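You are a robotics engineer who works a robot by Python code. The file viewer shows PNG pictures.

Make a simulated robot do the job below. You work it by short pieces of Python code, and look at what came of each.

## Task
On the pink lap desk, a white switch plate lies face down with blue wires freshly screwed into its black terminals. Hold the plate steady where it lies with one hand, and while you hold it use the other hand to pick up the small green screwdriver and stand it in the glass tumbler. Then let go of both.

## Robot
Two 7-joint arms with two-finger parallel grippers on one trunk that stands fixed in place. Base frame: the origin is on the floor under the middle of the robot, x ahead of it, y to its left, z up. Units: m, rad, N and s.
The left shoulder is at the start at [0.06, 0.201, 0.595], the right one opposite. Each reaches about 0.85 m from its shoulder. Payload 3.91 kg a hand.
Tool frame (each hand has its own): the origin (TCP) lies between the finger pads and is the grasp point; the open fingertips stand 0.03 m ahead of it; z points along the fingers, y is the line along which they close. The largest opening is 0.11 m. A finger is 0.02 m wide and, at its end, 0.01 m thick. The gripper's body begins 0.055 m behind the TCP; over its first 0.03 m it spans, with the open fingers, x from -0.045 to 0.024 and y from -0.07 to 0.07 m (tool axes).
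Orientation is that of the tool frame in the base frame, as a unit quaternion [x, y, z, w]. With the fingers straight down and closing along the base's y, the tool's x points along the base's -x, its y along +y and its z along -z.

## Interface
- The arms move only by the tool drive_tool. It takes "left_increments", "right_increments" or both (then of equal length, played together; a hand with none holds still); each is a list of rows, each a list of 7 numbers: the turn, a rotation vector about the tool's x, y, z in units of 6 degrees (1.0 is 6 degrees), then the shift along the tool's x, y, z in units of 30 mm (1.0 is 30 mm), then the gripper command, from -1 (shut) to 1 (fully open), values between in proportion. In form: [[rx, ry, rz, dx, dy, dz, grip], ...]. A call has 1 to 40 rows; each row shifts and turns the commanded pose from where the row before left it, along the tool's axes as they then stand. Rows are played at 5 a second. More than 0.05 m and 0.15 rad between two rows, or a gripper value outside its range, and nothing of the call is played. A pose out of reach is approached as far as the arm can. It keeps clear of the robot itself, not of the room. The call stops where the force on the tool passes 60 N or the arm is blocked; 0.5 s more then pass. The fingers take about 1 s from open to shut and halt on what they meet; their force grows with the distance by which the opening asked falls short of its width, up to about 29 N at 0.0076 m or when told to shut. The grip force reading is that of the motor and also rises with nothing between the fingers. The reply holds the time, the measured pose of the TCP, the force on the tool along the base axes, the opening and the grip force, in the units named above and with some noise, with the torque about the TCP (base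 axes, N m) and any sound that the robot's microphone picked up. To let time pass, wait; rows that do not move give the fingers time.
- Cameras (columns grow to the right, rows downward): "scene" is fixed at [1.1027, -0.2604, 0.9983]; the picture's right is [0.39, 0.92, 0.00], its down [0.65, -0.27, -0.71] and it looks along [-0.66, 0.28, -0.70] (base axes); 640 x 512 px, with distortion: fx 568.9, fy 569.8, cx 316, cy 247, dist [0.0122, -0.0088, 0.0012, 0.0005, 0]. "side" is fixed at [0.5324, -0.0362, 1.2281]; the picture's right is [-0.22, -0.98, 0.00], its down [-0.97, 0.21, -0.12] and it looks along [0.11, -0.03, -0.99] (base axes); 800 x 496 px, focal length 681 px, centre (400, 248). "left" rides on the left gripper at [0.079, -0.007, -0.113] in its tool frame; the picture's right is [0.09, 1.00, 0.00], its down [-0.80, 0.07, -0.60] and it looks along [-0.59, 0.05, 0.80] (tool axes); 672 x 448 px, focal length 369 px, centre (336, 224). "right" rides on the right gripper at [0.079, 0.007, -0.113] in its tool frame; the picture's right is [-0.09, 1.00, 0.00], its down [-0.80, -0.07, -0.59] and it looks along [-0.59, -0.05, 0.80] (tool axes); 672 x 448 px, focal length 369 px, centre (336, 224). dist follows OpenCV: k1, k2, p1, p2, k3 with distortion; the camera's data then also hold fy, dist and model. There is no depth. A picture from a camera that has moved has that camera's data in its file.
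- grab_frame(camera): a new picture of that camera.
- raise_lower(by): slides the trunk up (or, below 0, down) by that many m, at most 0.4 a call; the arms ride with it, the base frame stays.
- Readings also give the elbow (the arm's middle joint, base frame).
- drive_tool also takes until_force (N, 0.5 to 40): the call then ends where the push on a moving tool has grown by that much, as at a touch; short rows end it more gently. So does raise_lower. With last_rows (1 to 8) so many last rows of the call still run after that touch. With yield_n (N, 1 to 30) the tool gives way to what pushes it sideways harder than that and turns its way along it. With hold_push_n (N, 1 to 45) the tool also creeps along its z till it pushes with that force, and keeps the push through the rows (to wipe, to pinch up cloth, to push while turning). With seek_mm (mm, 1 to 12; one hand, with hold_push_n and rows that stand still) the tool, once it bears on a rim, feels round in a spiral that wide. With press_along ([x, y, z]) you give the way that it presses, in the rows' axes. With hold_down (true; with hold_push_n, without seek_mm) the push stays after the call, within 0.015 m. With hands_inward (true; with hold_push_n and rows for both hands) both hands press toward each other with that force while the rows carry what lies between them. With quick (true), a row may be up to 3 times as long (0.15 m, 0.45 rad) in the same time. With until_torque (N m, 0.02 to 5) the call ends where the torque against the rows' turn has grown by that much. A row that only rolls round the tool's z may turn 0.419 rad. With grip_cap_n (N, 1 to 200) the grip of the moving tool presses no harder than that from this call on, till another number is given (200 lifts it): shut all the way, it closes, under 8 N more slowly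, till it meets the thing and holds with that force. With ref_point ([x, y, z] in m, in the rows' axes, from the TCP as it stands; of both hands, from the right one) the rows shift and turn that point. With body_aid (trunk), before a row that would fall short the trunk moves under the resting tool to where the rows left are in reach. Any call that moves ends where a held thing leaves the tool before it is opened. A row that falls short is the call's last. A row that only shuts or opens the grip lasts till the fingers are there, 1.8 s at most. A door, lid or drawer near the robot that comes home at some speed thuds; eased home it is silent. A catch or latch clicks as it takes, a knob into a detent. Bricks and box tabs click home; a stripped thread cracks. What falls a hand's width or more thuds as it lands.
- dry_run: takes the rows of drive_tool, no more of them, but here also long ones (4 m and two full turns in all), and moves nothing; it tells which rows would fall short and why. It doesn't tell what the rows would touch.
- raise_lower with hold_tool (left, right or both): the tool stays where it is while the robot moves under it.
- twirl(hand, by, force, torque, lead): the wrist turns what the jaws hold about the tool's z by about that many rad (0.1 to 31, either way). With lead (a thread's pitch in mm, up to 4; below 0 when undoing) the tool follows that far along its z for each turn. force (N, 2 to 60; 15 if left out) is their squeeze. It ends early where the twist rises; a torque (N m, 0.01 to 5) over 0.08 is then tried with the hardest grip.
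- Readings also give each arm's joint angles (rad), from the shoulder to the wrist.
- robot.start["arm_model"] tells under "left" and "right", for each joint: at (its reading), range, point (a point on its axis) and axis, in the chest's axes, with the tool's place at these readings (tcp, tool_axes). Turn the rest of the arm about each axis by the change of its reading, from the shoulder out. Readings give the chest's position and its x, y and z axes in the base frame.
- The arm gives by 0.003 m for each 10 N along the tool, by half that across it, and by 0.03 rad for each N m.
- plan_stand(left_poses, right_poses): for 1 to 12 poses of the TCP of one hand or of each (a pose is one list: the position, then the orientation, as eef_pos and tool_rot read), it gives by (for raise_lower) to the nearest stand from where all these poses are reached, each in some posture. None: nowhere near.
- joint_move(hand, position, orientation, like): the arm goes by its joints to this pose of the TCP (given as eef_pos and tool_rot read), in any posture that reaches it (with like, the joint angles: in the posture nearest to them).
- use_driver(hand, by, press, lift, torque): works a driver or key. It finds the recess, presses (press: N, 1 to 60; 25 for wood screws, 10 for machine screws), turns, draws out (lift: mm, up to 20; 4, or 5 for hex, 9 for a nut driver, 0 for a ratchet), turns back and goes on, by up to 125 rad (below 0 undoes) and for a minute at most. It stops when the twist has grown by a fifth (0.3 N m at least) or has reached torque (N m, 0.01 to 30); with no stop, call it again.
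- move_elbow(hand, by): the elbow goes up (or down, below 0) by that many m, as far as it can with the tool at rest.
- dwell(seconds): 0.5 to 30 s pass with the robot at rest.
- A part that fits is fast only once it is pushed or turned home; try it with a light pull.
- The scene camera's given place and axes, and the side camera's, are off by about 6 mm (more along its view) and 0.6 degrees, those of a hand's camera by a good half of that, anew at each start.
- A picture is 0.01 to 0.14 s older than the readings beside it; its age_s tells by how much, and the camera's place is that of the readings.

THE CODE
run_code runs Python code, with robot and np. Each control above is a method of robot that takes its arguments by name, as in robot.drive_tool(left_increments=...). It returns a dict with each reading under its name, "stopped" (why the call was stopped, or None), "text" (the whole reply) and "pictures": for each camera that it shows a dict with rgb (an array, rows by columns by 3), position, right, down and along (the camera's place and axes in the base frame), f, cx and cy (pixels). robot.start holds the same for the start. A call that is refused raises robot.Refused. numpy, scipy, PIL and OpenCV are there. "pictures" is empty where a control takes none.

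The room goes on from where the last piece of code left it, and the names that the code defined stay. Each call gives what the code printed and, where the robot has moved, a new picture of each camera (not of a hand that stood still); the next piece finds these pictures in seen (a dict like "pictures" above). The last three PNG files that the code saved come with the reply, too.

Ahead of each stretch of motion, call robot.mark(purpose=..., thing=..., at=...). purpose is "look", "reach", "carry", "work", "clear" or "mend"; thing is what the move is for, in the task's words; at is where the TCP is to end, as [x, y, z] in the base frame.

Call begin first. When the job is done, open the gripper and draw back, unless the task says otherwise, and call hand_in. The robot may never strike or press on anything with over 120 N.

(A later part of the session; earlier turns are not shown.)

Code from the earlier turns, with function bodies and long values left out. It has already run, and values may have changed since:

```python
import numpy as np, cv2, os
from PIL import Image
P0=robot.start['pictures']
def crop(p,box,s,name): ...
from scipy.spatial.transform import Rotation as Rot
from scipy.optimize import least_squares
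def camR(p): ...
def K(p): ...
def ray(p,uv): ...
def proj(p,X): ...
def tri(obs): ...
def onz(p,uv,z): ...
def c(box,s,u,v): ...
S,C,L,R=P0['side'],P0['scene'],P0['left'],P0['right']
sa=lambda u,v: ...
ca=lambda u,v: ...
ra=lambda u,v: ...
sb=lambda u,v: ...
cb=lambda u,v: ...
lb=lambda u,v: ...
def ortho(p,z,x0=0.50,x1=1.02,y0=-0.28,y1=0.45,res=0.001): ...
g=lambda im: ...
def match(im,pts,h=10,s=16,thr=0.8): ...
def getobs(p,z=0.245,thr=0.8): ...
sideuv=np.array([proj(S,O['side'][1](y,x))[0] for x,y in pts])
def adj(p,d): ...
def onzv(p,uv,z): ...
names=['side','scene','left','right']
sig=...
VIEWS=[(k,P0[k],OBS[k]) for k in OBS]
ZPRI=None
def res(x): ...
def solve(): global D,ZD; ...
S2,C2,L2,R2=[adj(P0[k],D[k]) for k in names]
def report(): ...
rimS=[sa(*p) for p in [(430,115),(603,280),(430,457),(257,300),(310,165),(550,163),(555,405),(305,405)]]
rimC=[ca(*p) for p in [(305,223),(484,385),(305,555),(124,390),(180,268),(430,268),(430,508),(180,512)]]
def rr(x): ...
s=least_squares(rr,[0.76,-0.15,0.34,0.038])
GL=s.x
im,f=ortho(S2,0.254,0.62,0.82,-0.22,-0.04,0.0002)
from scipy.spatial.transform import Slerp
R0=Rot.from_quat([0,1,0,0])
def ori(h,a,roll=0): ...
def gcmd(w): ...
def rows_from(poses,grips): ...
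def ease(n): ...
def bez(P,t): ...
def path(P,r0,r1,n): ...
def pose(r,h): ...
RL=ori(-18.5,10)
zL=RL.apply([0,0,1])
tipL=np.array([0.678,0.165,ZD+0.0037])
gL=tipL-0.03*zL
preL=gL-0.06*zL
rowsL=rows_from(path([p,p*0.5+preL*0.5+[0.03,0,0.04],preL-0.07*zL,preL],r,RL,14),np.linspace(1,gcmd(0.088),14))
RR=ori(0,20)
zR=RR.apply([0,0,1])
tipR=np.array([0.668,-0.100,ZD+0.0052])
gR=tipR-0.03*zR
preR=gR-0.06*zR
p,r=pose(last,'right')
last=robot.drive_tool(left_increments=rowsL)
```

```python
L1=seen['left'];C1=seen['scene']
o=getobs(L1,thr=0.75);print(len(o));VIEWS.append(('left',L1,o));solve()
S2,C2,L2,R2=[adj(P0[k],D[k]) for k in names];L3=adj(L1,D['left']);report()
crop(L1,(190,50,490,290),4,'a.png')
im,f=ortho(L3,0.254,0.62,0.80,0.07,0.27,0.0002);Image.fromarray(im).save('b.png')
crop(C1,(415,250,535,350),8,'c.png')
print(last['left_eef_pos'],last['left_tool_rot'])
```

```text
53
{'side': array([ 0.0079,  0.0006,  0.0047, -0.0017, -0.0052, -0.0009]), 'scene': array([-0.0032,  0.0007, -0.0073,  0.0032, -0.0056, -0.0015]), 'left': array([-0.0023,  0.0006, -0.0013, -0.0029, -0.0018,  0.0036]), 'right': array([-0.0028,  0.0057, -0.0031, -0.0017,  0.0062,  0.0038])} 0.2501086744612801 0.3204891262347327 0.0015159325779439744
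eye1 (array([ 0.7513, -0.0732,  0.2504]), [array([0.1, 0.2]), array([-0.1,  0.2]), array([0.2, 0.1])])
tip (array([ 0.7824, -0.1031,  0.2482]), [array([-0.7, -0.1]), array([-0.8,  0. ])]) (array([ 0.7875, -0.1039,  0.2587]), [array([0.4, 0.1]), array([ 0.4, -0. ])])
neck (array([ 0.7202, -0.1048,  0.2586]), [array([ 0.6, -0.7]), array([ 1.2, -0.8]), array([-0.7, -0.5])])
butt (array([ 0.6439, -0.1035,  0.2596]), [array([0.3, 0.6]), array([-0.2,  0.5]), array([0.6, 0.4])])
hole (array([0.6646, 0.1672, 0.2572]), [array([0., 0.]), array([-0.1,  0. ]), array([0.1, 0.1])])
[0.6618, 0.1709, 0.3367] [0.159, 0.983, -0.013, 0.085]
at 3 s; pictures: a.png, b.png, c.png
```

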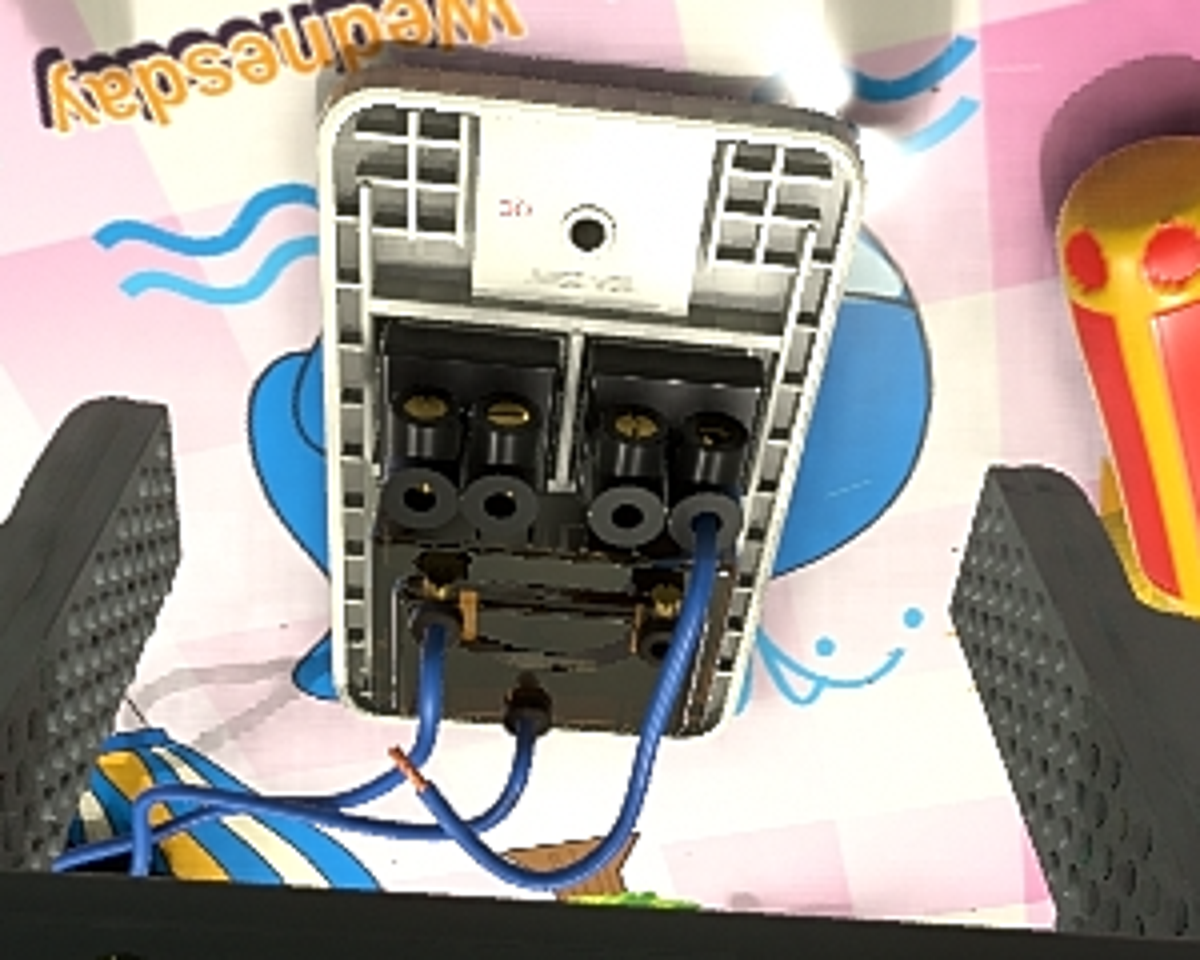

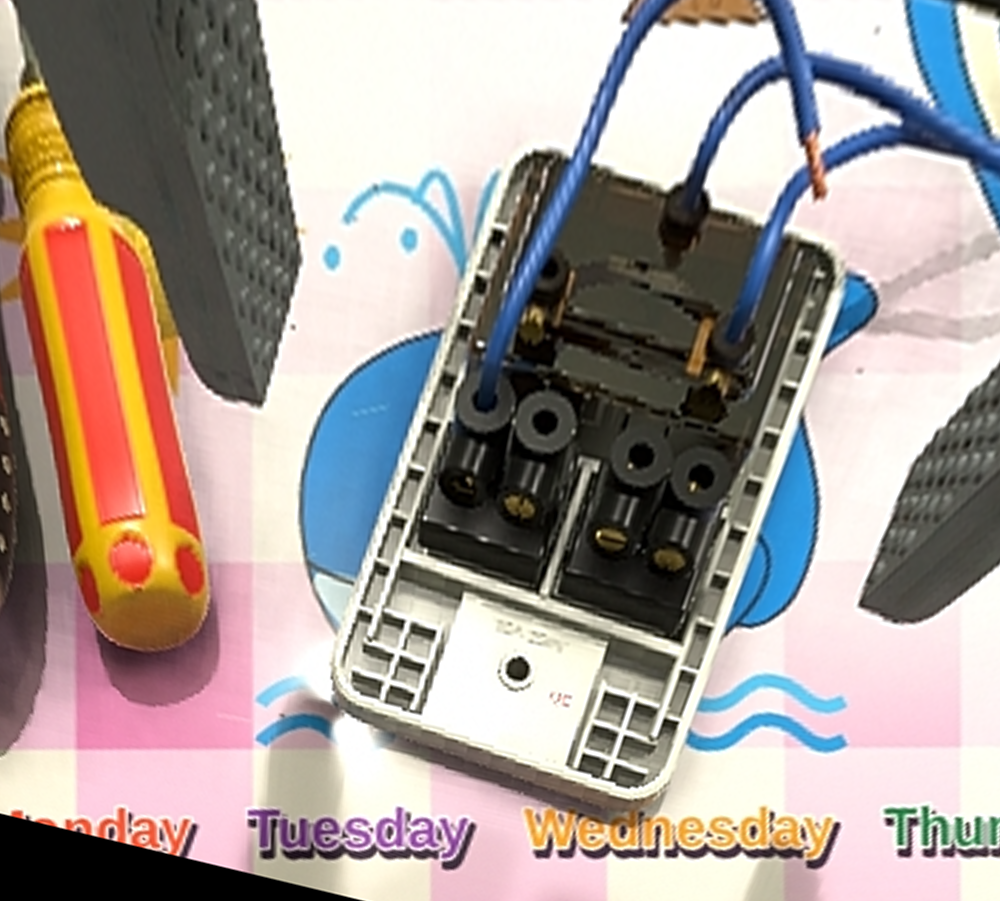

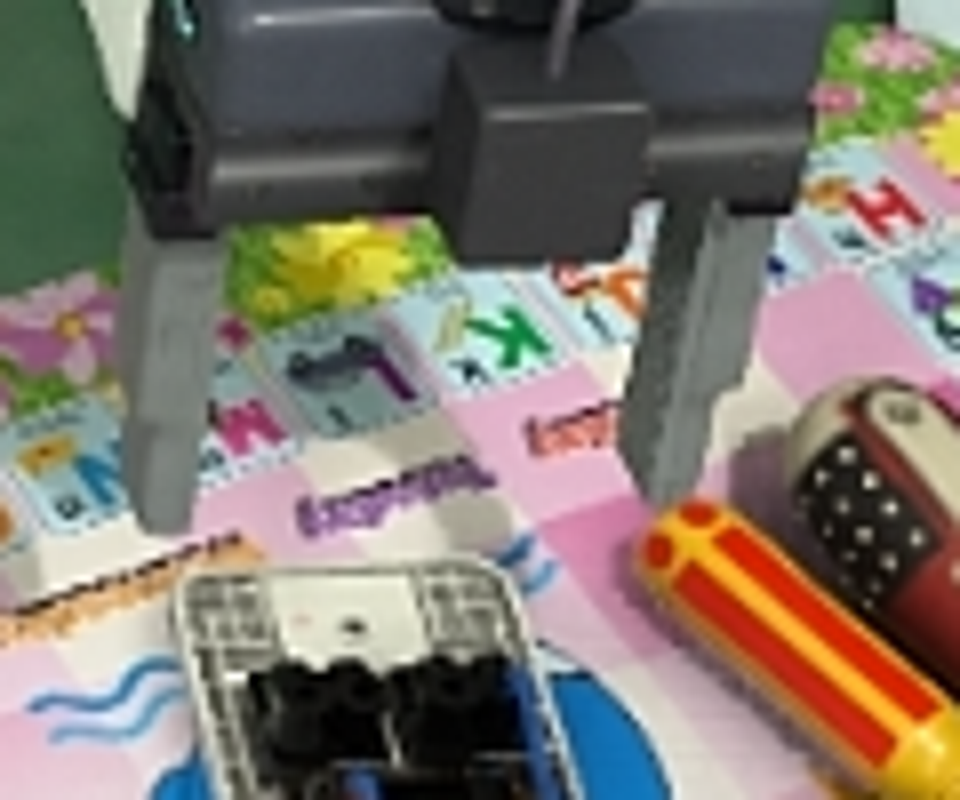

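```python
la=lambda u,v:c((190,50),4,u,v); cc=lambda u,v:c((415,250),8,u,v)
p,r=pose(last,'left')
F=p+r.apply([[.01,-.044,.03],[-.01,-.044,.03],[.01,.044,.03],[-.01,.044,.03]])
fo=np.array([la(166,405),la(181,555),la(990,467),la(950,608)])
print(proj(L1,F)-fo);print(proj(L3,F)-fo)
print((proj(C2,F)+0.5-[415,250])*8)
EXTRA=[('left',L1,F,fo,1.0),('scene',C,F[[1,3]],np.array([cc(190,533),cc(652,503)]),0.8)]
def res(x):
    D={k:x[6*i:6*i+6] for i,k in enumerate(names)};z=x[24];E=x[25:].reshape(-1,6)
    X=onzv(adj(S,D['side']),sideuv,z);r=[]
    for (k,p,o),e in zip(VIEWS,E):
        ids=list(o);r.append(((proj(adj(p,D[k]+e),X[ids])-np.array([o[i] for i in ids]))/0.7).ravel())
        r.append(e/np.array([.0005]*3+[.002]*3))
    for k,p,X,uv,s in EXTRA:r.append(((proj(adj(p,D[k]),X)-uv)/s).ravel())
    for k in names:r.append(D[k]/sig[k])
    if ZPRI is not None: r.append([(z-ZPRI[0])/ZPRI[1]])
    return np.concatenate(r)
def solve():
    global D,ZD,E
    s=least_squares(res,np.r_[np.zeros(24),0.248,np.zeros(6*len(VIEWS))],x_scale=0.003)
    D={k:s.x[6*i:6*i+6] for i,k in enumerate(names)};ZD=s.x[24];E=s.x[25:].reshape(-1,6)
    print(D,E,ZD,np.sqrt(np.mean(s.fun**2)),np.sqrt(np.linalg.inv(s.jac.T@s.jac)[24,24]))
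    global S2,C2,L2,R2,L3
    S2=adj(S,D['side']);C2,L2,R2,L3=[adj(p,D[k]+e) for (k,p,o),e in zip(VIEWS[:4],E)]
solve();report()
print(proj(adj(L1,D['left']),F)-fo)
print('hole',tri([(S2,sb(343,682)),(C2,cb(345,233)),(L3,la(587,233))]))
for z in (ZD+0.007,ZD+0.010):
    e=[onz(L3,la(*u),z) for u in [(319,170),(332,680),(858,215),(738,690)]]
    print(z,r.inv().apply(np.array(e)-p),[np.degrees(np.arctan2(*(e[i+1]-e[i])[[1,0]])) for i in (0,2)],np.array(e))
print('near edge top/bottom',onz(L3,la(600,103),ZD+0.008),onz(L3,la(600,80),ZD),onz(C2,cc(330,566),ZD+0.008))
```

```text
[[ 2.2684 -8.9548]
 [ 2.026  -5.0182]
 [ 3.0419 -8.0643]
 [ 2.0416 -4.1657]]
[[  8.8917 -10.2907]
 [  8.3523  -6.6324]
 [  7.9497 -10.3086]
 [  6.8256  -6.5714]]
[[177.6596 453.5256]
 [202.9137 520.5767]
 [615.5916 428.2878]
 [648.9054 494.5996]]
{'side': array([ 0.0052,  0.0019,  0.0059, -0.004 , -0.005 , -0.0011]), 'scene': array([-0.0018,  0.0004, -0.0037,  0.0042, -0.005 , -0.0018]), 'left': array([ 0.0013, -0.0027, -0.0012, -0.    , -0.0019,  0.0031]), 'right': array([-0.0003,  0.0022, -0.0027, -0.0003,  0.0049,  0.0026])} [[-0.      0.0001 -0.0001 -0.001   0.      0.0001]
 [ 0.      0.0002  0.0003 -0.0018  0.0007  0.0001]
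 [-0.      0.0001 -0.0001 -0.0001  0.0016  0.0009]
 [ 0.     -0.0003 -0.0004  0.0019 -0.0013  0.001 ]] 0.24645242057777914 0.2302639086950439 0.0008884297980810033
eye1 (array([ 0.749 , -0.07  ,  0.2467]), [array([0.1, 0.2]), array([-0. ,  0.2]), array([0.2, 0.1])])
tip (array([ 0.7801, -0.1   ,  0.2446]), [array([-0.7, -0.1]), array([-0.8,  0. ])]) (array([ 0.7852, -0.1007,  0.2551]), [array([0.4, 0.1]), array([ 0.4, -0. ])])
neck (array([ 0.7178, -0.1017,  0.2549]), [array([ 0.6, -0.6]), array([ 1.2, -0.8]), array([-0.6, -0.5])])
butt (array([ 0.6414, -0.1004,  0.256 ]), [array([0.3, 0.6]), array([-0.2,  0.5]), array([0.6, 0.4])])
hole (array([0.6622, 0.1709, 0.2536]), [array([0., 0.]), array([-0.1,  0. ]), array([0.1, 0.1])])
[[ 0.4553 -1.4812]
 [ 0.4785  1.6205]
 [-0.19   -1.6377]
 [-0.7414  1.5754]]
hole (array([0.6622, 0.171 , 0.2536]), [array([0. , 0.1]), array([-0.1,  0. ]), array([0.2, 0.1])])
0.2534524205777791 [[ 0.0198 -0.0354  0.081 ]
 [-0.0742 -0.0379  0.0973]
 [ 0.0196  0.0355  0.0811]
 [-0.0702  0.0337  0.0968]] [np.float64(-19.8500342236027), np.float64(-19.4726317246438)] [[0.6454 0.1392 0.2535]
 [0.7351 0.1068 0.2535]
 [0.6679 0.2064 0.2535]
 [0.7538 0.176  0.2535]]
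0.2564524205777791 [[ 0.0208 -0.0349  0.0778]
 [-0.0716 -0.0373  0.0939]
 [ 0.0206  0.0348  0.0779]
 [-0.0677  0.033   0.0933]] [np.float64(-19.850034223602716), np.float64(-19.4726317246438)] [[0.6441 0.1401 0.2565]
 [0.7323 0.1083 0.2565]
 [0.6662 0.2062 0.2565]
 [0.7507 0.1763 0.2565]]
near edge top/bottom [0.6448 0.1768 0.2545] [0.6454 0.1766 0.2465] [0.6475 0.1745 0.2545]
at 3 s; pictures: none, as the robot has not moved
```

```python
RL=ori(-19.4,10); zL=RL.apply([0,0,1])
tipL=np.array([0.680,0.1644,0.2505]); gL=tipL-0.03*zL
p,r=pose(last,'left')
robot.mark(purpose='reach',thing='white switch plate',at=gL.tolist())
last=robot.drive_tool(left_increments=rows_from(path([p,gL-0.025*zL,gL],r,RL,6),[gcmd(0.088)]*6),until_force=3)
print(last['stopped'],last['text'],gL)
```

```text
stopped in row 6 (left hand): the force on the tool changed by as much as was asked; the commanded pose now lies on the row's line, as far along as the tool got t: 6.5
left_eef_pos: [0.6746, 0.1644, 0.2808]
left_tool_rot: [0.169, 0.982, -0.015, 0.088]
left_contact_force: [0.6, 0.5, 0.2]
left_wrist_torque: [-0.02, 0.01, 0.0]
left_opening: 0.088
left_finger_force: 0.1
left_joint angles: [0.028, 1.346, 0.007, 0.867, -0.414, 0.785, -0.124]
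left_elbow: [0.3876, 0.237, 0.661]
right_eef_pos: [0.4378, -0.2435, 0.6171]
right_tool_rot: [0.0, 1.0, 0.0, 0.0]
right_contact_force: [-0.3, 0.8, -0.3]
right_wrist_torque: [-0.02, 0.0, -0.03]
right_opening: 0.1102
right_finger_force: 0.1
right_joint angles: [-0.11, 0.244, -0.007, 1.651, -0.36, 1.3, 0.209]
right_elbow: [0.1386, -0.3083, 0.9047]
left joints allow a turn about the tool's z of: [3.142, -3.665]
trunk travel left (down, up): [-0.039, 0.551]
chest position: [0.0021, 0.0004, 0.5948]
chest axes: [[1.0, 0.0, -0.0024], [0.0, 1.0, 0.0002], [0.0024, -0.0002, 1.0]]
stopped in row 6 (left hand): the force on the tool changed by as much as was asked; the commanded pose now lies on the row's line, as far along as the tool got [0.6751 0.1661 0.28  ]
at 7 s; pictures: scene, left, side
```

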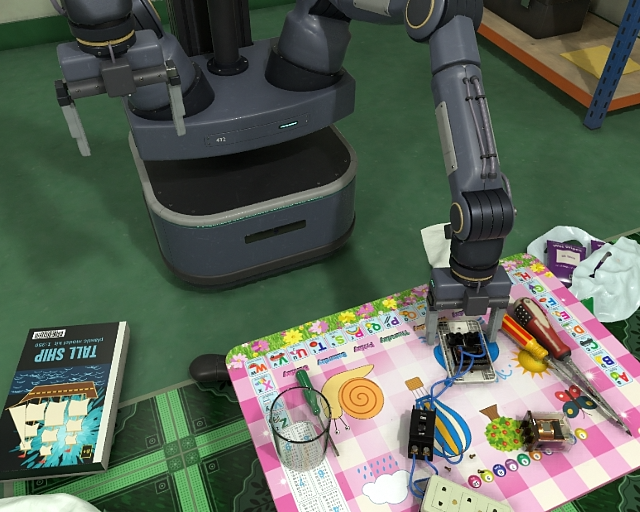

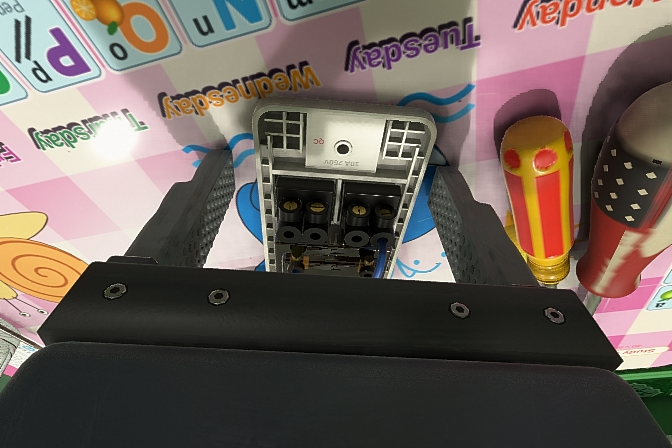

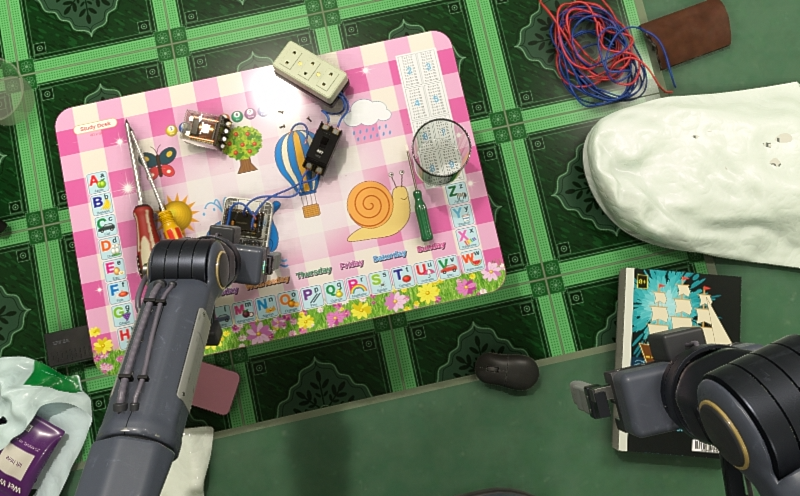

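```python
L4=seen['left']
o=getobs(L4,z=0.248,thr=0.7);print(len(o));VIEWS.append(('left',L4,o));ZPRI=(0.249,0.001);solve();report()
crop(L4,(180,70,480,290),4,'a.png')
p,r=pose(last,'left')
L5=adj(L4,D['left'])
# rectified in tool-aligned axes at plate-top height
ex=np.array([np.cos(np.radians(-19.4)),np.sin(np.radians(-19.4)),0]);ey=np.array([-ex[1],ex[0],0])
t0=p+r.apply([0,0,.03]);t0[2]=ZD+0.008
a,b=np.meshgrid(np.arange(-400,400)*0.000125,np.arange(-500,500)*0.000125,indexing='ij')
uv=proj(L5,(t0+a[...,None]*ex+b[...,None]*ey).reshape(-1,3)).reshape(800,1000,2).astype(np.float32)
im=cv2.remap(L4['rgb'],uv[...,0],uv[...,1],cv2.INTER_CUBIC);im[:,[500-280,500,500+280]]=[255,0,0];Image.fromarray(im).save('b.png')
```

```text
15
{'side': array([ 0.0054,  0.0028,  0.0064, -0.0029, -0.0059, -0.0011]), 'scene': array([-0.0012, -0.0005, -0.0031,  0.0034, -0.0054, -0.0016]), 'left': array([ 0.0012, -0.0029, -0.0016, -0.0014, -0.0014,  0.0033]), 'right': array([ 0.0004,  0.0025, -0.0027, -0.0007,  0.0053,  0.0027])} [[ 0.      0.     -0.0001 -0.0003  0.0004 -0.0002]
 [ 0.0001  0.0004  0.0004 -0.0018  0.0006 -0.    ]
 [ 0.      0.0002 -0.0001 -0.0002  0.0017  0.0009]
 [ 0.0001  0.0004 -0.0007  0.0014 -0.0011  0.0008]
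 [-0.0003 -0.0007  0.0001 -0.0006 -0.0004  0.0002]] 0.24798030933211046 0.28272808855591985 0.0006081961523891744
eye1 (array([ 0.749 , -0.0693,  0.2482]), [array([0.1, 0.2]), array([-0. ,  0.2]), array([0.2, 0.1])])
tip (array([ 0.78  , -0.0993,  0.2461]), [array([-0.7, -0.1]), array([-0.8,  0. ])]) (array([ 0.7851, -0.1   ,  0.2566]), [array([0.4, 0.1]), array([ 0.4, -0. ])])
neck (array([ 0.7178, -0.101 ,  0.2564]), [array([ 0.6, -0.6]), array([ 1.2, -0.8]), array([-0.7, -0.5])])
butt (array([ 0.6416, -0.0997,  0.2575]), [array([0.3, 0.6]), array([-0.2,  0.5]), array([0.6, 0.4])])
hole (array([0.6623, 0.1711, 0.2551]), [array([0., 0.]), array([-0.1,  0. ]), array([0.1, 0.1])])
at 7 s; pictures: a.png, b.png
```

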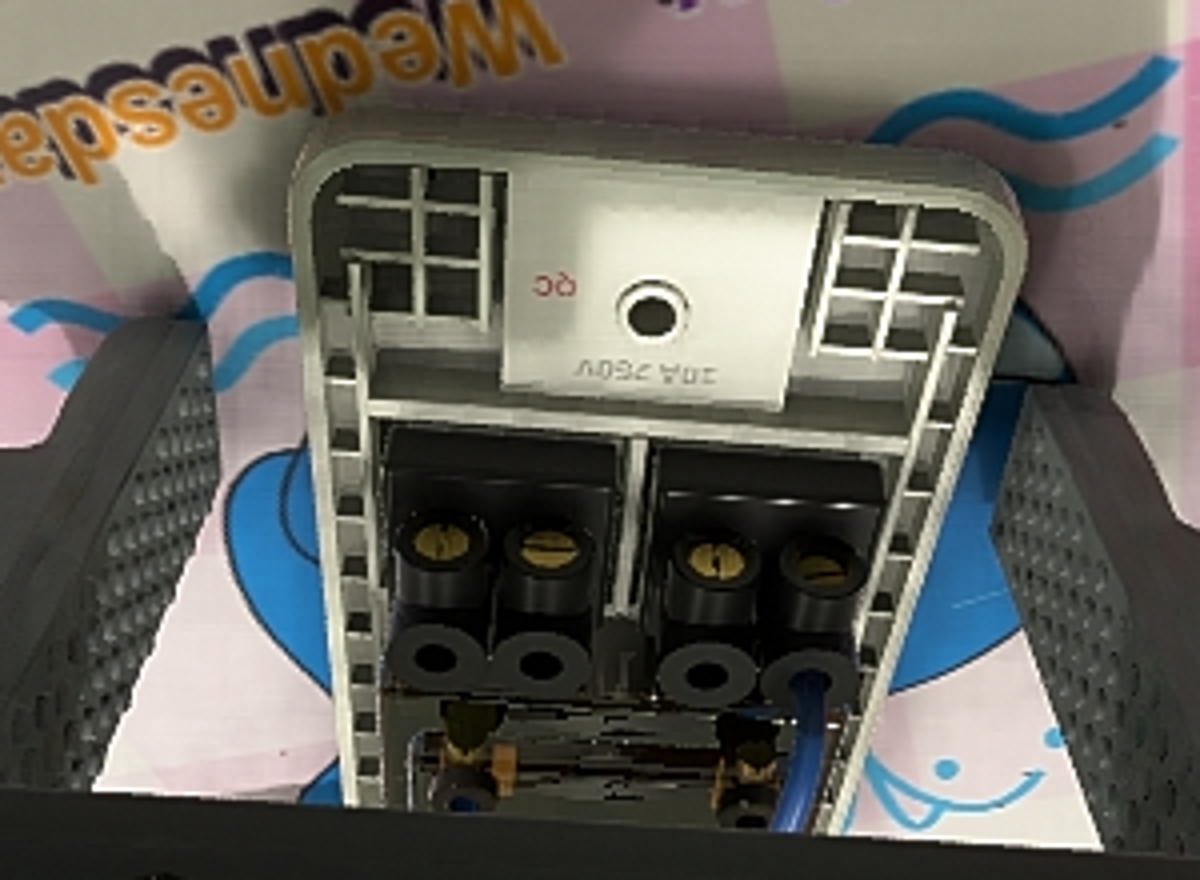

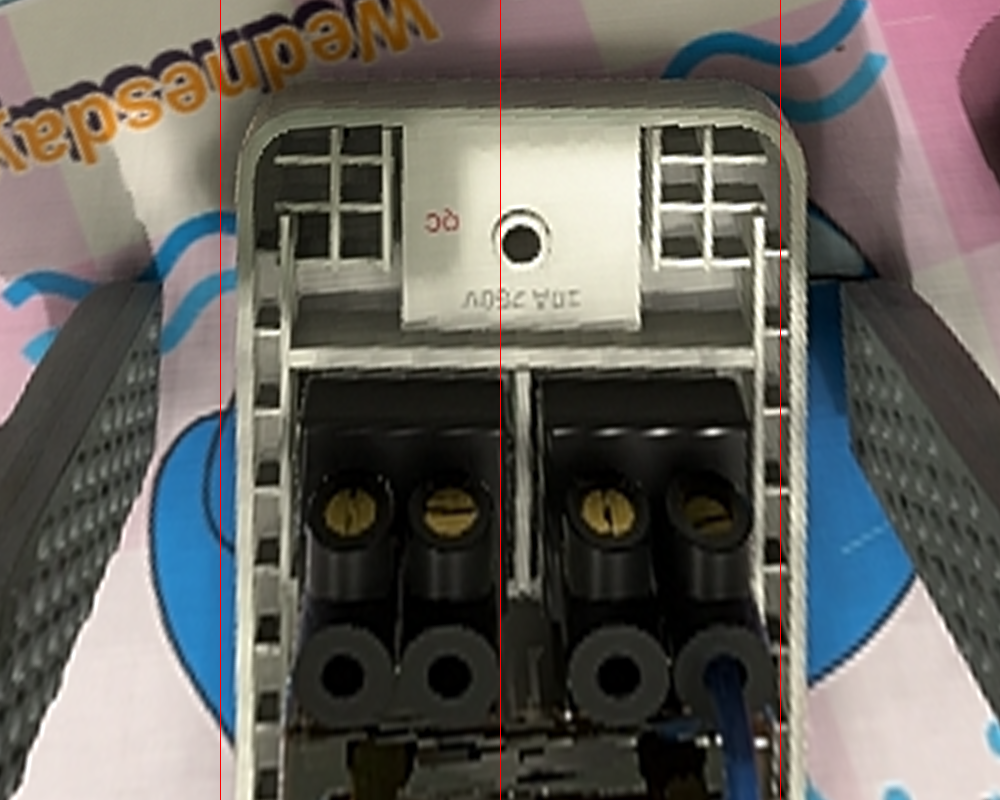

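```python
p,r=pose(last,'left')
tgt=p+0.0024*ey+[0,0,0.0008]
robot.mark(purpose='reach',thing='white switch plate',at=tgt.tolist())
rows=rows_from([(p,r),(tgt,r)],[gcmd(0.082)])+[[0,0,0,0,0,0,-1]]*2
last=robot.drive_tool(left_increments=rows,grip_cap_n=15)
print(last['stopped'],last['text'],tgt)
```

```text
None t: 8.9
left_eef_pos: [0.6744, 0.1671, 0.2833]
left_tool_rot: [0.169, 0.982, -0.014, 0.084]
left_contact_force: [0.2, 0.2, -0.6]
left_mean force: [-0.22, -0.17, -0.03]
left_wrist_torque: [0.01, 0.06, -0.04]
left_opening: 0.0716
left_finger_force: 14.4
left_joint angles: [0.03, 1.344, 0.007, 0.86, -0.412, 0.801, -0.129]
left_elbow: [0.3893, 0.2366, 0.663]
right_eef_pos: [0.4378, -0.2435, 0.6172]
right_tool_rot: [0.0, 1.0, 0.0, 0.0]
right_contact_force: [0.4, 0.4, -0.4]
right_mean force: [0.02, -0.13, 0.04]
right_wrist_torque: [0.01, 0.01, 0.0]
right_opening: 0.1102
right_finger_force: 0.0
right_joint angles: [-0.11, 0.244, -0.007, 1.651, -0.36, 1.3, 0.209]
right_elbow: [0.1386, -0.3083, 0.9047]
left joints allow a turn about the tool's z of: [3.142, -3.665]
trunk travel left (down, up): [-0.039, 0.551]
chest position: [0.0022, 0.0004, 0.5948]
chest axes: [[1.0, 0.0, -0.0025], [0.0, 1.0, 0.0002], [0.0025, -0.0002, 1.0]] [0.6754 0.1667 0.2816]
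at 9 s; pictures: scene, left, side
```

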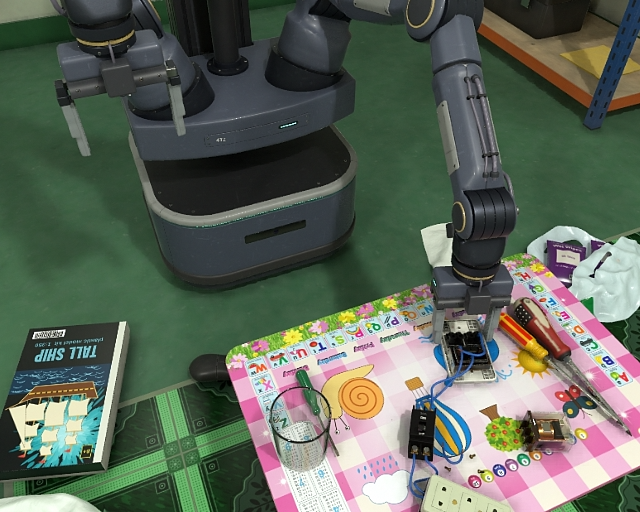

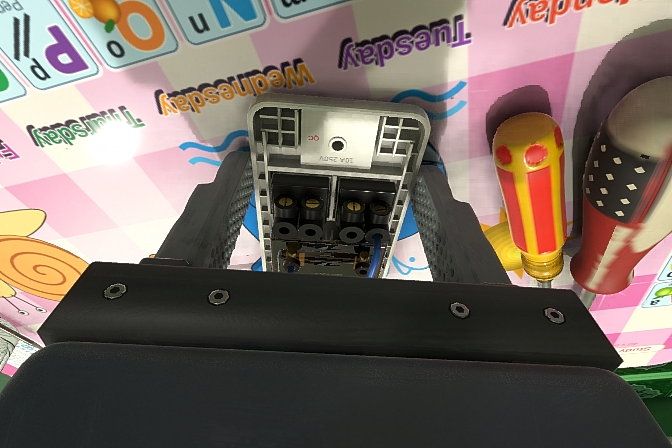

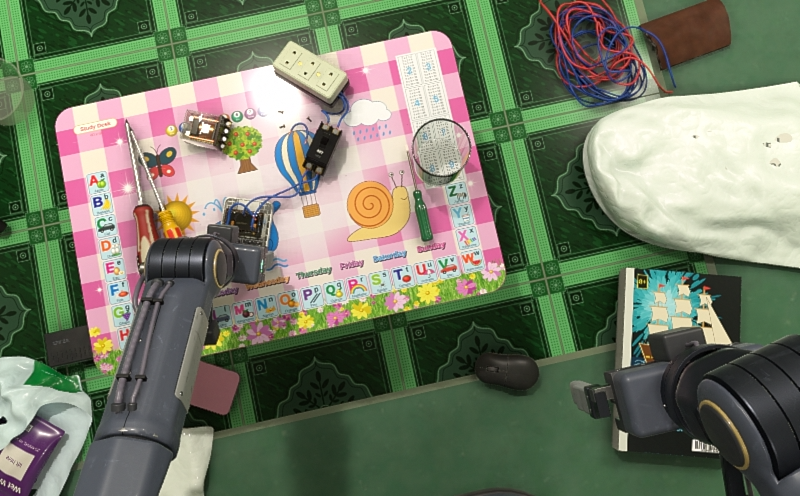

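```python
robot.mark(purpose='work',thing='white switch plate',at=list(last['left_eef_pos']))
last=robot.drive_tool(left_increments=[[0,0,0,0,0,0,-1]]*3,hold_push_n=4,hold_down=True)
print(last['stopped'],last['text'])
```

```text
None t: 9.8
left_eef_pos: [0.6755, 0.1671, 0.2834]
left_tool_rot: [0.169, 0.982, -0.014, 0.085]
left_contact_force: [1.0, -0.8, 3.0]
left_mean force: [-0.49, 0.17, 2.57]
left_still pressing with: 4
left_wrist_torque: [0.04, 0.06, 0.0]
left_opening: 0.0716
left_finger_force: 14.2
left_joint angles: [0.031, 1.349, 0.009, 0.852, -0.41, 0.801, -0.131]
left_elbow: [0.3898, 0.2333, 0.6596]
right_eef_pos: [0.4377, -0.2435, 0.6171]
right_tool_rot: [0.0, 1.0, 0.0, 0.0]
right_contact_force: [-0.7, 0.2, 1.1]
right_mean force: [-0.09, -0.01, 0.06]
right_wrist_torque: [0.02, -0.03, 0.0]
right_opening: 0.1102
right_finger_force: 0.1
right_joint angles: [-0.11, 0.244, -0.007, 1.651, -0.36, 1.3, 0.209]
right_elbow: [0.1415, -0.3038, 0.9054]
left joints allow a turn about the tool's z of: [3.142, -3.665]
trunk travel left (down, up): [-0.039, 0.551]
chest position: [0.002, 0.0003, 0.5949]
chest axes: [[1.0, 0.0, -0.0021], [0.0, 1.0, 0.0003], [0.0021, -0.0003, 1.0]]
at 10 s; pictures: scene, side
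```

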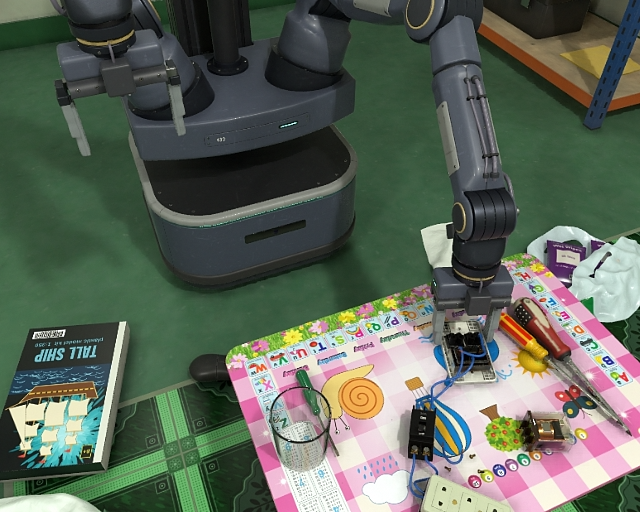

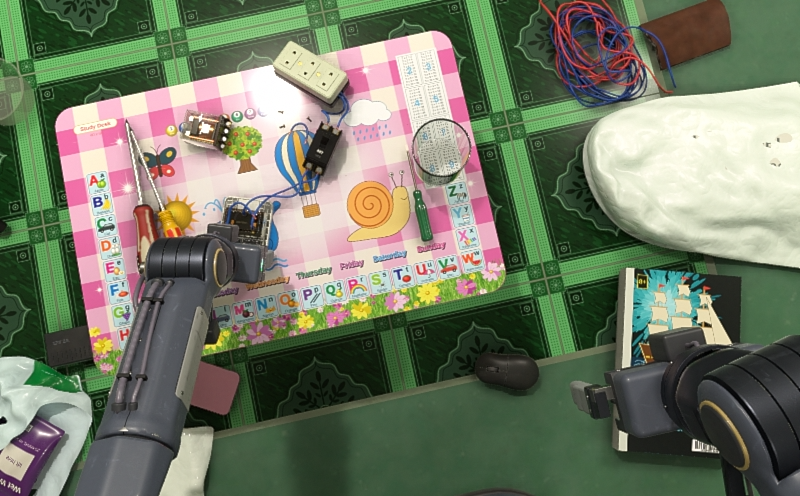

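```python
RR=ori(0,20); zR=RR.apply([0,0,1])
tipR=np.array([0.671,-0.1002,0.249+0.0048]); gR=tipR-0.03*zR; preR=gR-0.04*zR
p,r=pose(last,'right')
rowsR=rows_from(path([p,p*0.5+preR*0.5+[0.02,0.03,0.04],preR-0.08*zR,preR],r,RR,14),np.r_[np.linspace(0.9,gcmd(0.04),10),[gcmd(0.04)]*4])
print(np.abs(np.array(rowsR)).max(0),robot.dry_run(right_increments=rowsR)['text'])
robot.mark(purpose='reach',thing='small green screwdriver',at=gR.tolist())
last=robot.drive_tool(right_increments=rowsR)
print(last['stopped'],last['text'],preR,RR.as_quat())
```

```text
[0.     0.3139 0.     0.7287 0.613  1.0666 0.9   ] every row is in reach
None t: 13.8
left_eef_pos: [0.6753, 0.1673, 0.2833]
left_tool_rot: [0.169, 0.982, -0.014, 0.086]
left_contact_force: [-0.7, 0.2, 3.8]
left_still pressing with: 4
left_wrist_torque: [0.05, 0.11, 0.06]
left_opening: 0.0716
left_finger_force: 13.8
left_joint angles: [0.03, 1.346, 0.007, 0.859, -0.412, 0.796, -0.131]
left_elbow: [0.3912, 0.2353, 0.6638]
right_eef_pos: [0.6462, -0.1, 0.3177]
right_tool_rot: [0.0, 0.985, 0.0, 0.173]
right_contact_force: [-0.2, -0.5, 0.3]
right_wrist_torque: [0.0, 0.0, 0.01]
right_opening: 0.0398
right_finger_force: 0.0
right_joint angles: [-0.218, 1.204, -0.157, 1.229, -0.553, 0.475, 0.588]
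right_elbow: [0.3669, -0.1795, 0.7339]
right joints allow a turn about the tool's z of: [3.316, -3.84]
trunk travel left (down, up): [-0.039, 0.551]
chest position: [0.0017, 0.0003, 0.595]
chest axes: [[1.0, 0.0, -0.0028], [0.0, 1.0, -0.0002], [0.0028, 0.0002, 1.0]] [ 0.6471 -0.1002  0.3196] [0.     0.9848 0.     0.1736]
at 14 s; pictures: scene, right, side
```

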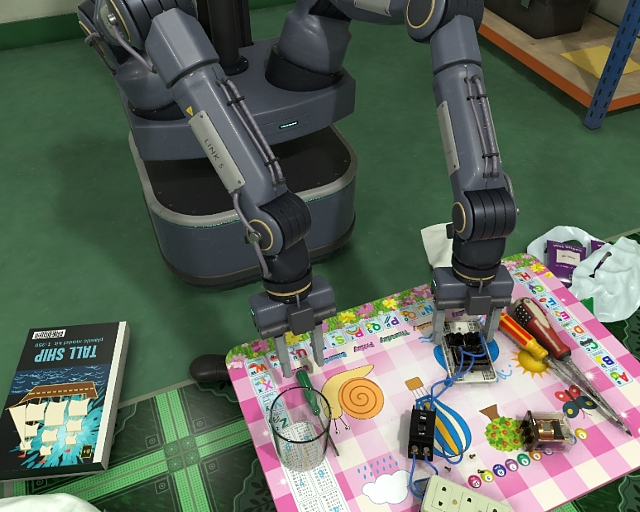

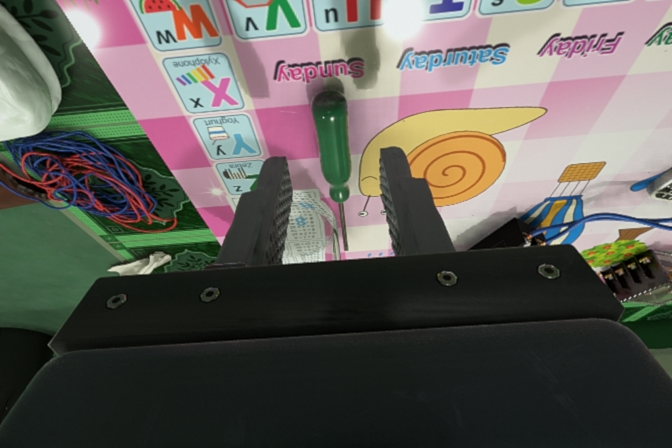

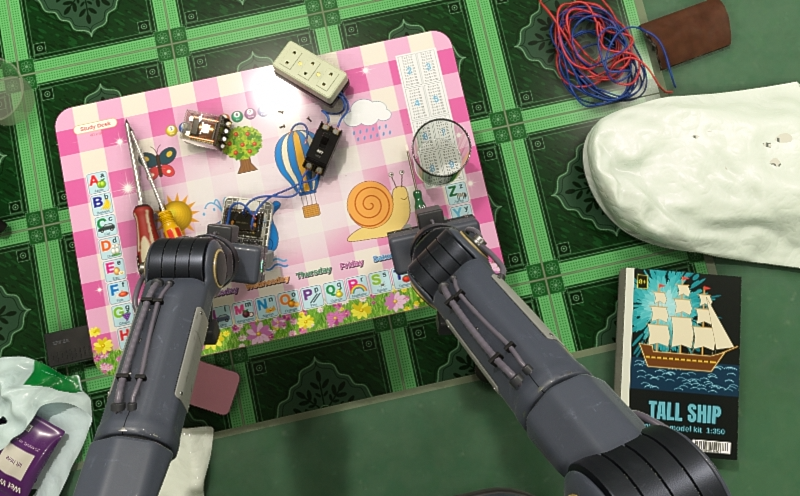

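```python
R1=seen['right']
o=getobs(R1,z=0.248,thr=0.7);print(len(o));VIEWS.append(('right',R1,o));solve();report()
crop(R1,(240,70,440,270),5,'a.png')
p,r=pose(last,'right');pR1,rR1=p,r
R3=adj(R1,D['right'])
F=p+r.apply([[.009,-.02,.03],[-.009,-.02,.03],[.009,.02,.03],[-.009,.02,.03]])
print((proj(R3,F)+0.5-[240,70])*5)
im,f=ortho(R3,ZD+0.008,0.62,0.82,-0.16,-0.04,0.0002);im[:,300]=[255,0,0];Image.fromarray(im).save('b.png')
s=least_squares(rr,[0.76,-0.15,0.34,0.038]);print(s.x);GL=s.x
```

```text
53
{'side': array([ 0.0053,  0.0034,  0.0057, -0.0024, -0.0056, -0.0002]), 'scene': array([-0.0016, -0.0007, -0.0037,  0.0034, -0.0051, -0.001 ]), 'left': array([ 0.0013, -0.0028, -0.0017, -0.0014, -0.002 ,  0.0038]), 'right': array([ 0.0006,  0.001 , -0.004 , -0.0006,  0.0054,  0.0034])} [[ 0.      0.     -0.0001 -0.0003  0.0005 -0.0001]
 [ 0.0001  0.0004  0.0002 -0.0019  0.0007  0.0002]
 [-0.      0.0004  0.0002 -0.0024  0.0005  0.0011]
 [ 0.0001  0.0005 -0.0007  0.0012 -0.0012  0.0009]
 [-0.0003 -0.0006  0.0002 -0.0007 -0.0005  0.0003]
 [ 0.0001 -0.0004 -0.0003  0.0022  0.0012 -0.    ]] 0.2480706109950406 0.3158313044479919 0.0005891403079657105
eye1 (array([ 0.7489, -0.0696,  0.2484]), [array([0.1, 0.2]), array([-0. ,  0.1]), array([0.2, 0. ])])
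tip (array([ 0.78  , -0.0996,  0.2462]), [array([-0.7, -0.1]), array([-0.8,  0. ])]) (array([ 0.785 , -0.1003,  0.2567]), [array([0.4, 0.1]), array([ 0.4, -0. ])])
neck (array([ 0.7177, -0.1012,  0.2566]), [array([ 0.6, -0.7]), array([ 1.2, -0.8]), array([-0.7, -0.6])])
butt (array([ 0.6414, -0.0999,  0.2576]), [array([0.3, 0.6]), array([-0.2,  0.5]), array([0.6, 0.4])])
hole (array([0.6624, 0.1711, 0.2552]), [array([0., 0.]), array([-0.1,  0. ]), array([0.1, 0.1])])
[[234.6915 436.1605]
 [267.4926 611.0784]
 [692.0015 396.8751]
 [696.4633 576.286 ]]
[ 0.75   -0.14    0.3381  0.0387]
at 14 s; pictures: a.png, b.png
```

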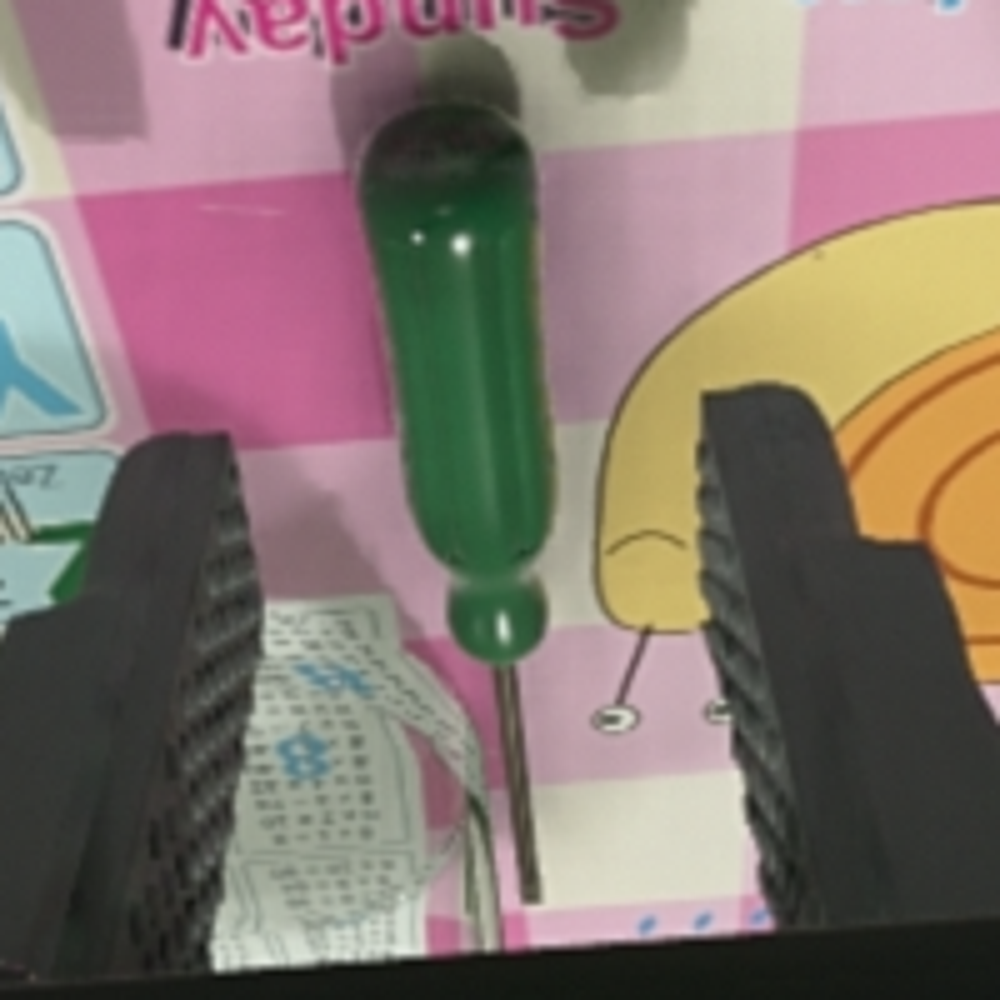

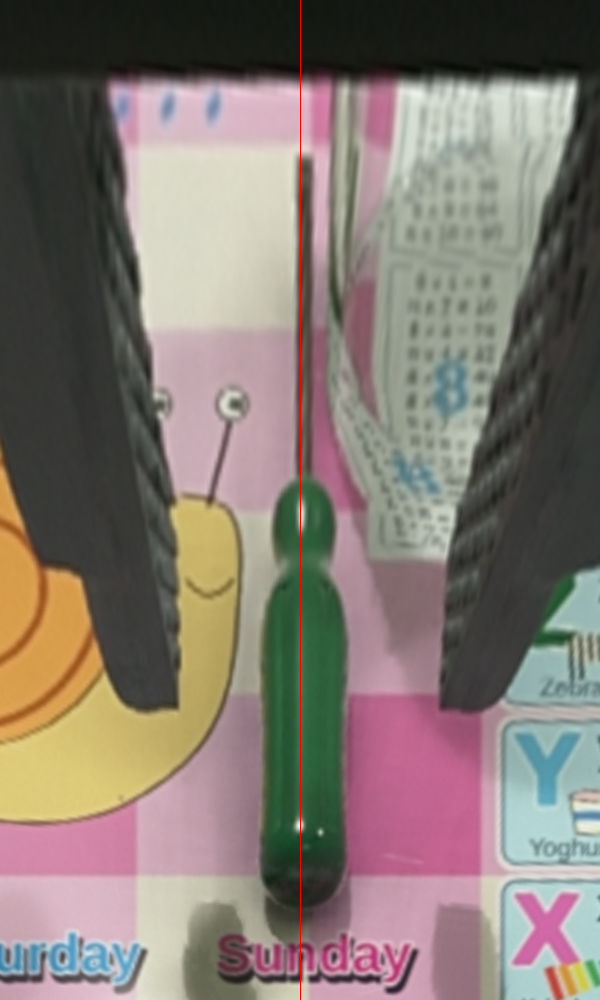

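```python
tipR=np.array([0.671,-0.1005,0.2542]); gR=tipR-0.03*zR
p,r=pose(last,'right')
robot.mark(purpose='reach',thing='small green screwdriver',at=gR.tolist())
last=robot.drive_tool(right_increments=rows_from(path([p,gR],r,RR,5),np.linspace(gcmd(0.04),gcmd(0.032),5)),until_force=3)
p,r=pose(last,'right');print(last['stopped'],p,gR,last['right_contact_force'])
if last['stopped'] is None and np.abs(p-gR).max()<0.0016:
    last=robot.drive_tool(right_increments=[[0,0,0,0,0,0,-1]]*2,grip_cap_n=20)
print(last['stopped'],last['text'])
```

```text
None [ 0.6594 -0.1     0.2844] [ 0.6607 -0.1005  0.2824] [-0.4, -0.3, -0.3]
None t: 16.3
left_eef_pos: [0.6752, 0.1674, 0.2833]
left_tool_rot: [0.169, 0.982, -0.014, 0.086]
left_contact_force: [-1.8, 0.5, 4.3]
left_still pressing with: 4
left_wrist_torque: [0.03, 0.07, 0.05]
left_opening: 0.0716
left_finger_force: 14.7
left_joint angles: [0.03, 1.346, 0.007, 0.86, -0.412, 0.796, -0.129]
left_elbow: [0.3912, 0.2353, 0.6638]
right_eef_pos: [0.6594, -0.1, 0.2844]
right_tool_rot: [0.0, 0.985, -0.001, 0.171]
right_contact_force: [-0.4, -0.3, -0.3]
right_wrist_torque: [0.02, 0.0, -0.01]
right_opening: 0.0316
right_finger_force: 0.1
right_joint angles: [-0.183, 1.306, -0.147, 1.117, -0.548, 0.48, 0.564]
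right_elbow: [0.3809, -0.1785, 0.6984]
right joints allow a turn about the tool's z of: [3.316, -3.84]
trunk travel left (down, up): [-0.039, 0.551]
chest position: [0.0017, 0.0003, 0.595]
chest axes: [[1.0, 0.0, -0.0029], [0.0, 1.0, -0.0002], [0.0029, 0.0002, 1.0]]
at 16 s; pictures: scene, right, side
```

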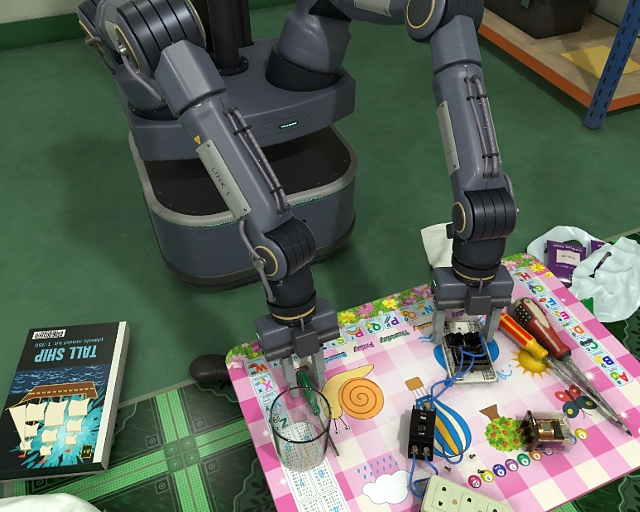

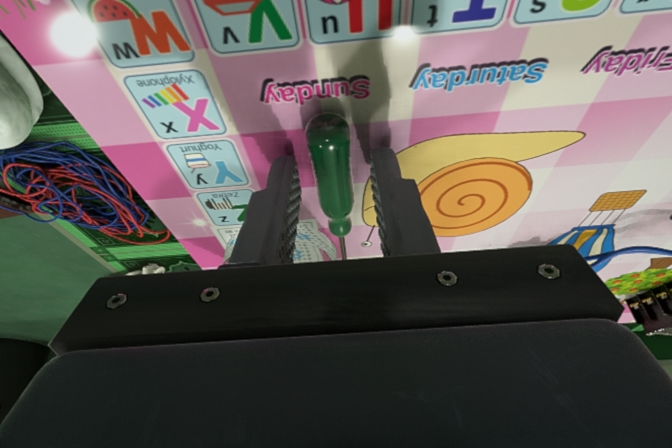

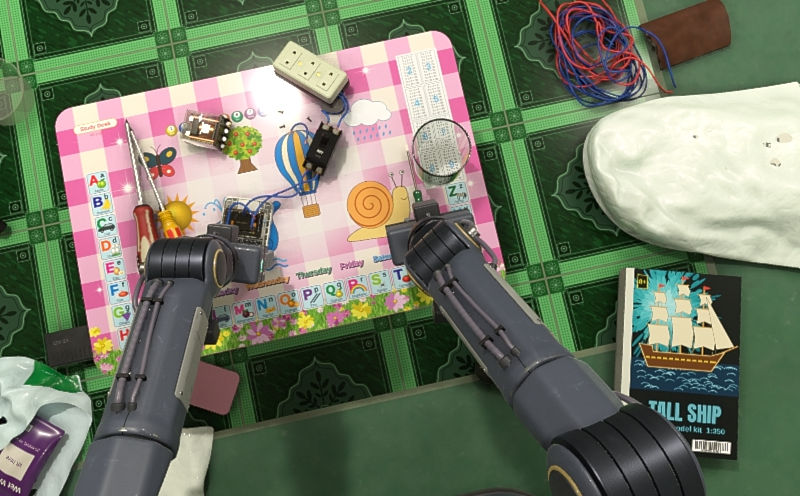

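```python
p,r=pose(last,'right')
tgt=p+[0.0005,-0.001,-0.0018]
last=robot.drive_tool(right_increments=rows_from([(p,r),(tgt,r)],[gcmd(0.027)])+[[0,0,0,0,0,0,-1]]*2,grip_cap_n=20)
print(last['stopped'],last['text'])
```

```text
None t: 17.7
left_eef_pos: [0.6752, 0.1674, 0.2833]
left_tool_rot: [0.169, 0.982, -0.014, 0.086]
left_contact_force: [-0.9, -0.5, 3.7]
left_mean force: [0.19, -0.04, 3.6]
left_still pressing with: 4
left_wrist_torque: [-0.02, -0.05, 0.03]
left_opening: 0.0716
left_finger_force: 14.3
left_joint angles: [0.03, 1.346, 0.007, 0.859, -0.412, 0.796, -0.131]
left_elbow: [0.3912, 0.2353, 0.6638]
right_eef_pos: [0.6589, -0.1001, 0.2839]
right_tool_rot: [0.001, 0.985, -0.002, 0.174]
right_contact_force: [0.8, -0.2, 2.3]
right_mean force: [-0.02, 0.58, 2.21]
right_wrist_torque: [-0.03, 0.03, 0.0]
right_opening: 0.0166
right_finger_force: 19.2
right_joint angles: [-0.187, 1.306, -0.157, 1.126, -0.552, 0.466, 0.571]
right_elbow: [0.3805, -0.1759, 0.6972]
right joints allow a turn about the tool's z of: [3.316, -3.84]
trunk travel left (down, up): [-0.039, 0.551]
chest position: [0.0016, 0.0003, 0.595]
chest axes: [[1.0, 0.0, -0.0027], [0.0, 1.0, -0.0002], [0.0027, 0.0002, 1.0]]
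at 18 s; pictures: scene, right, side
```

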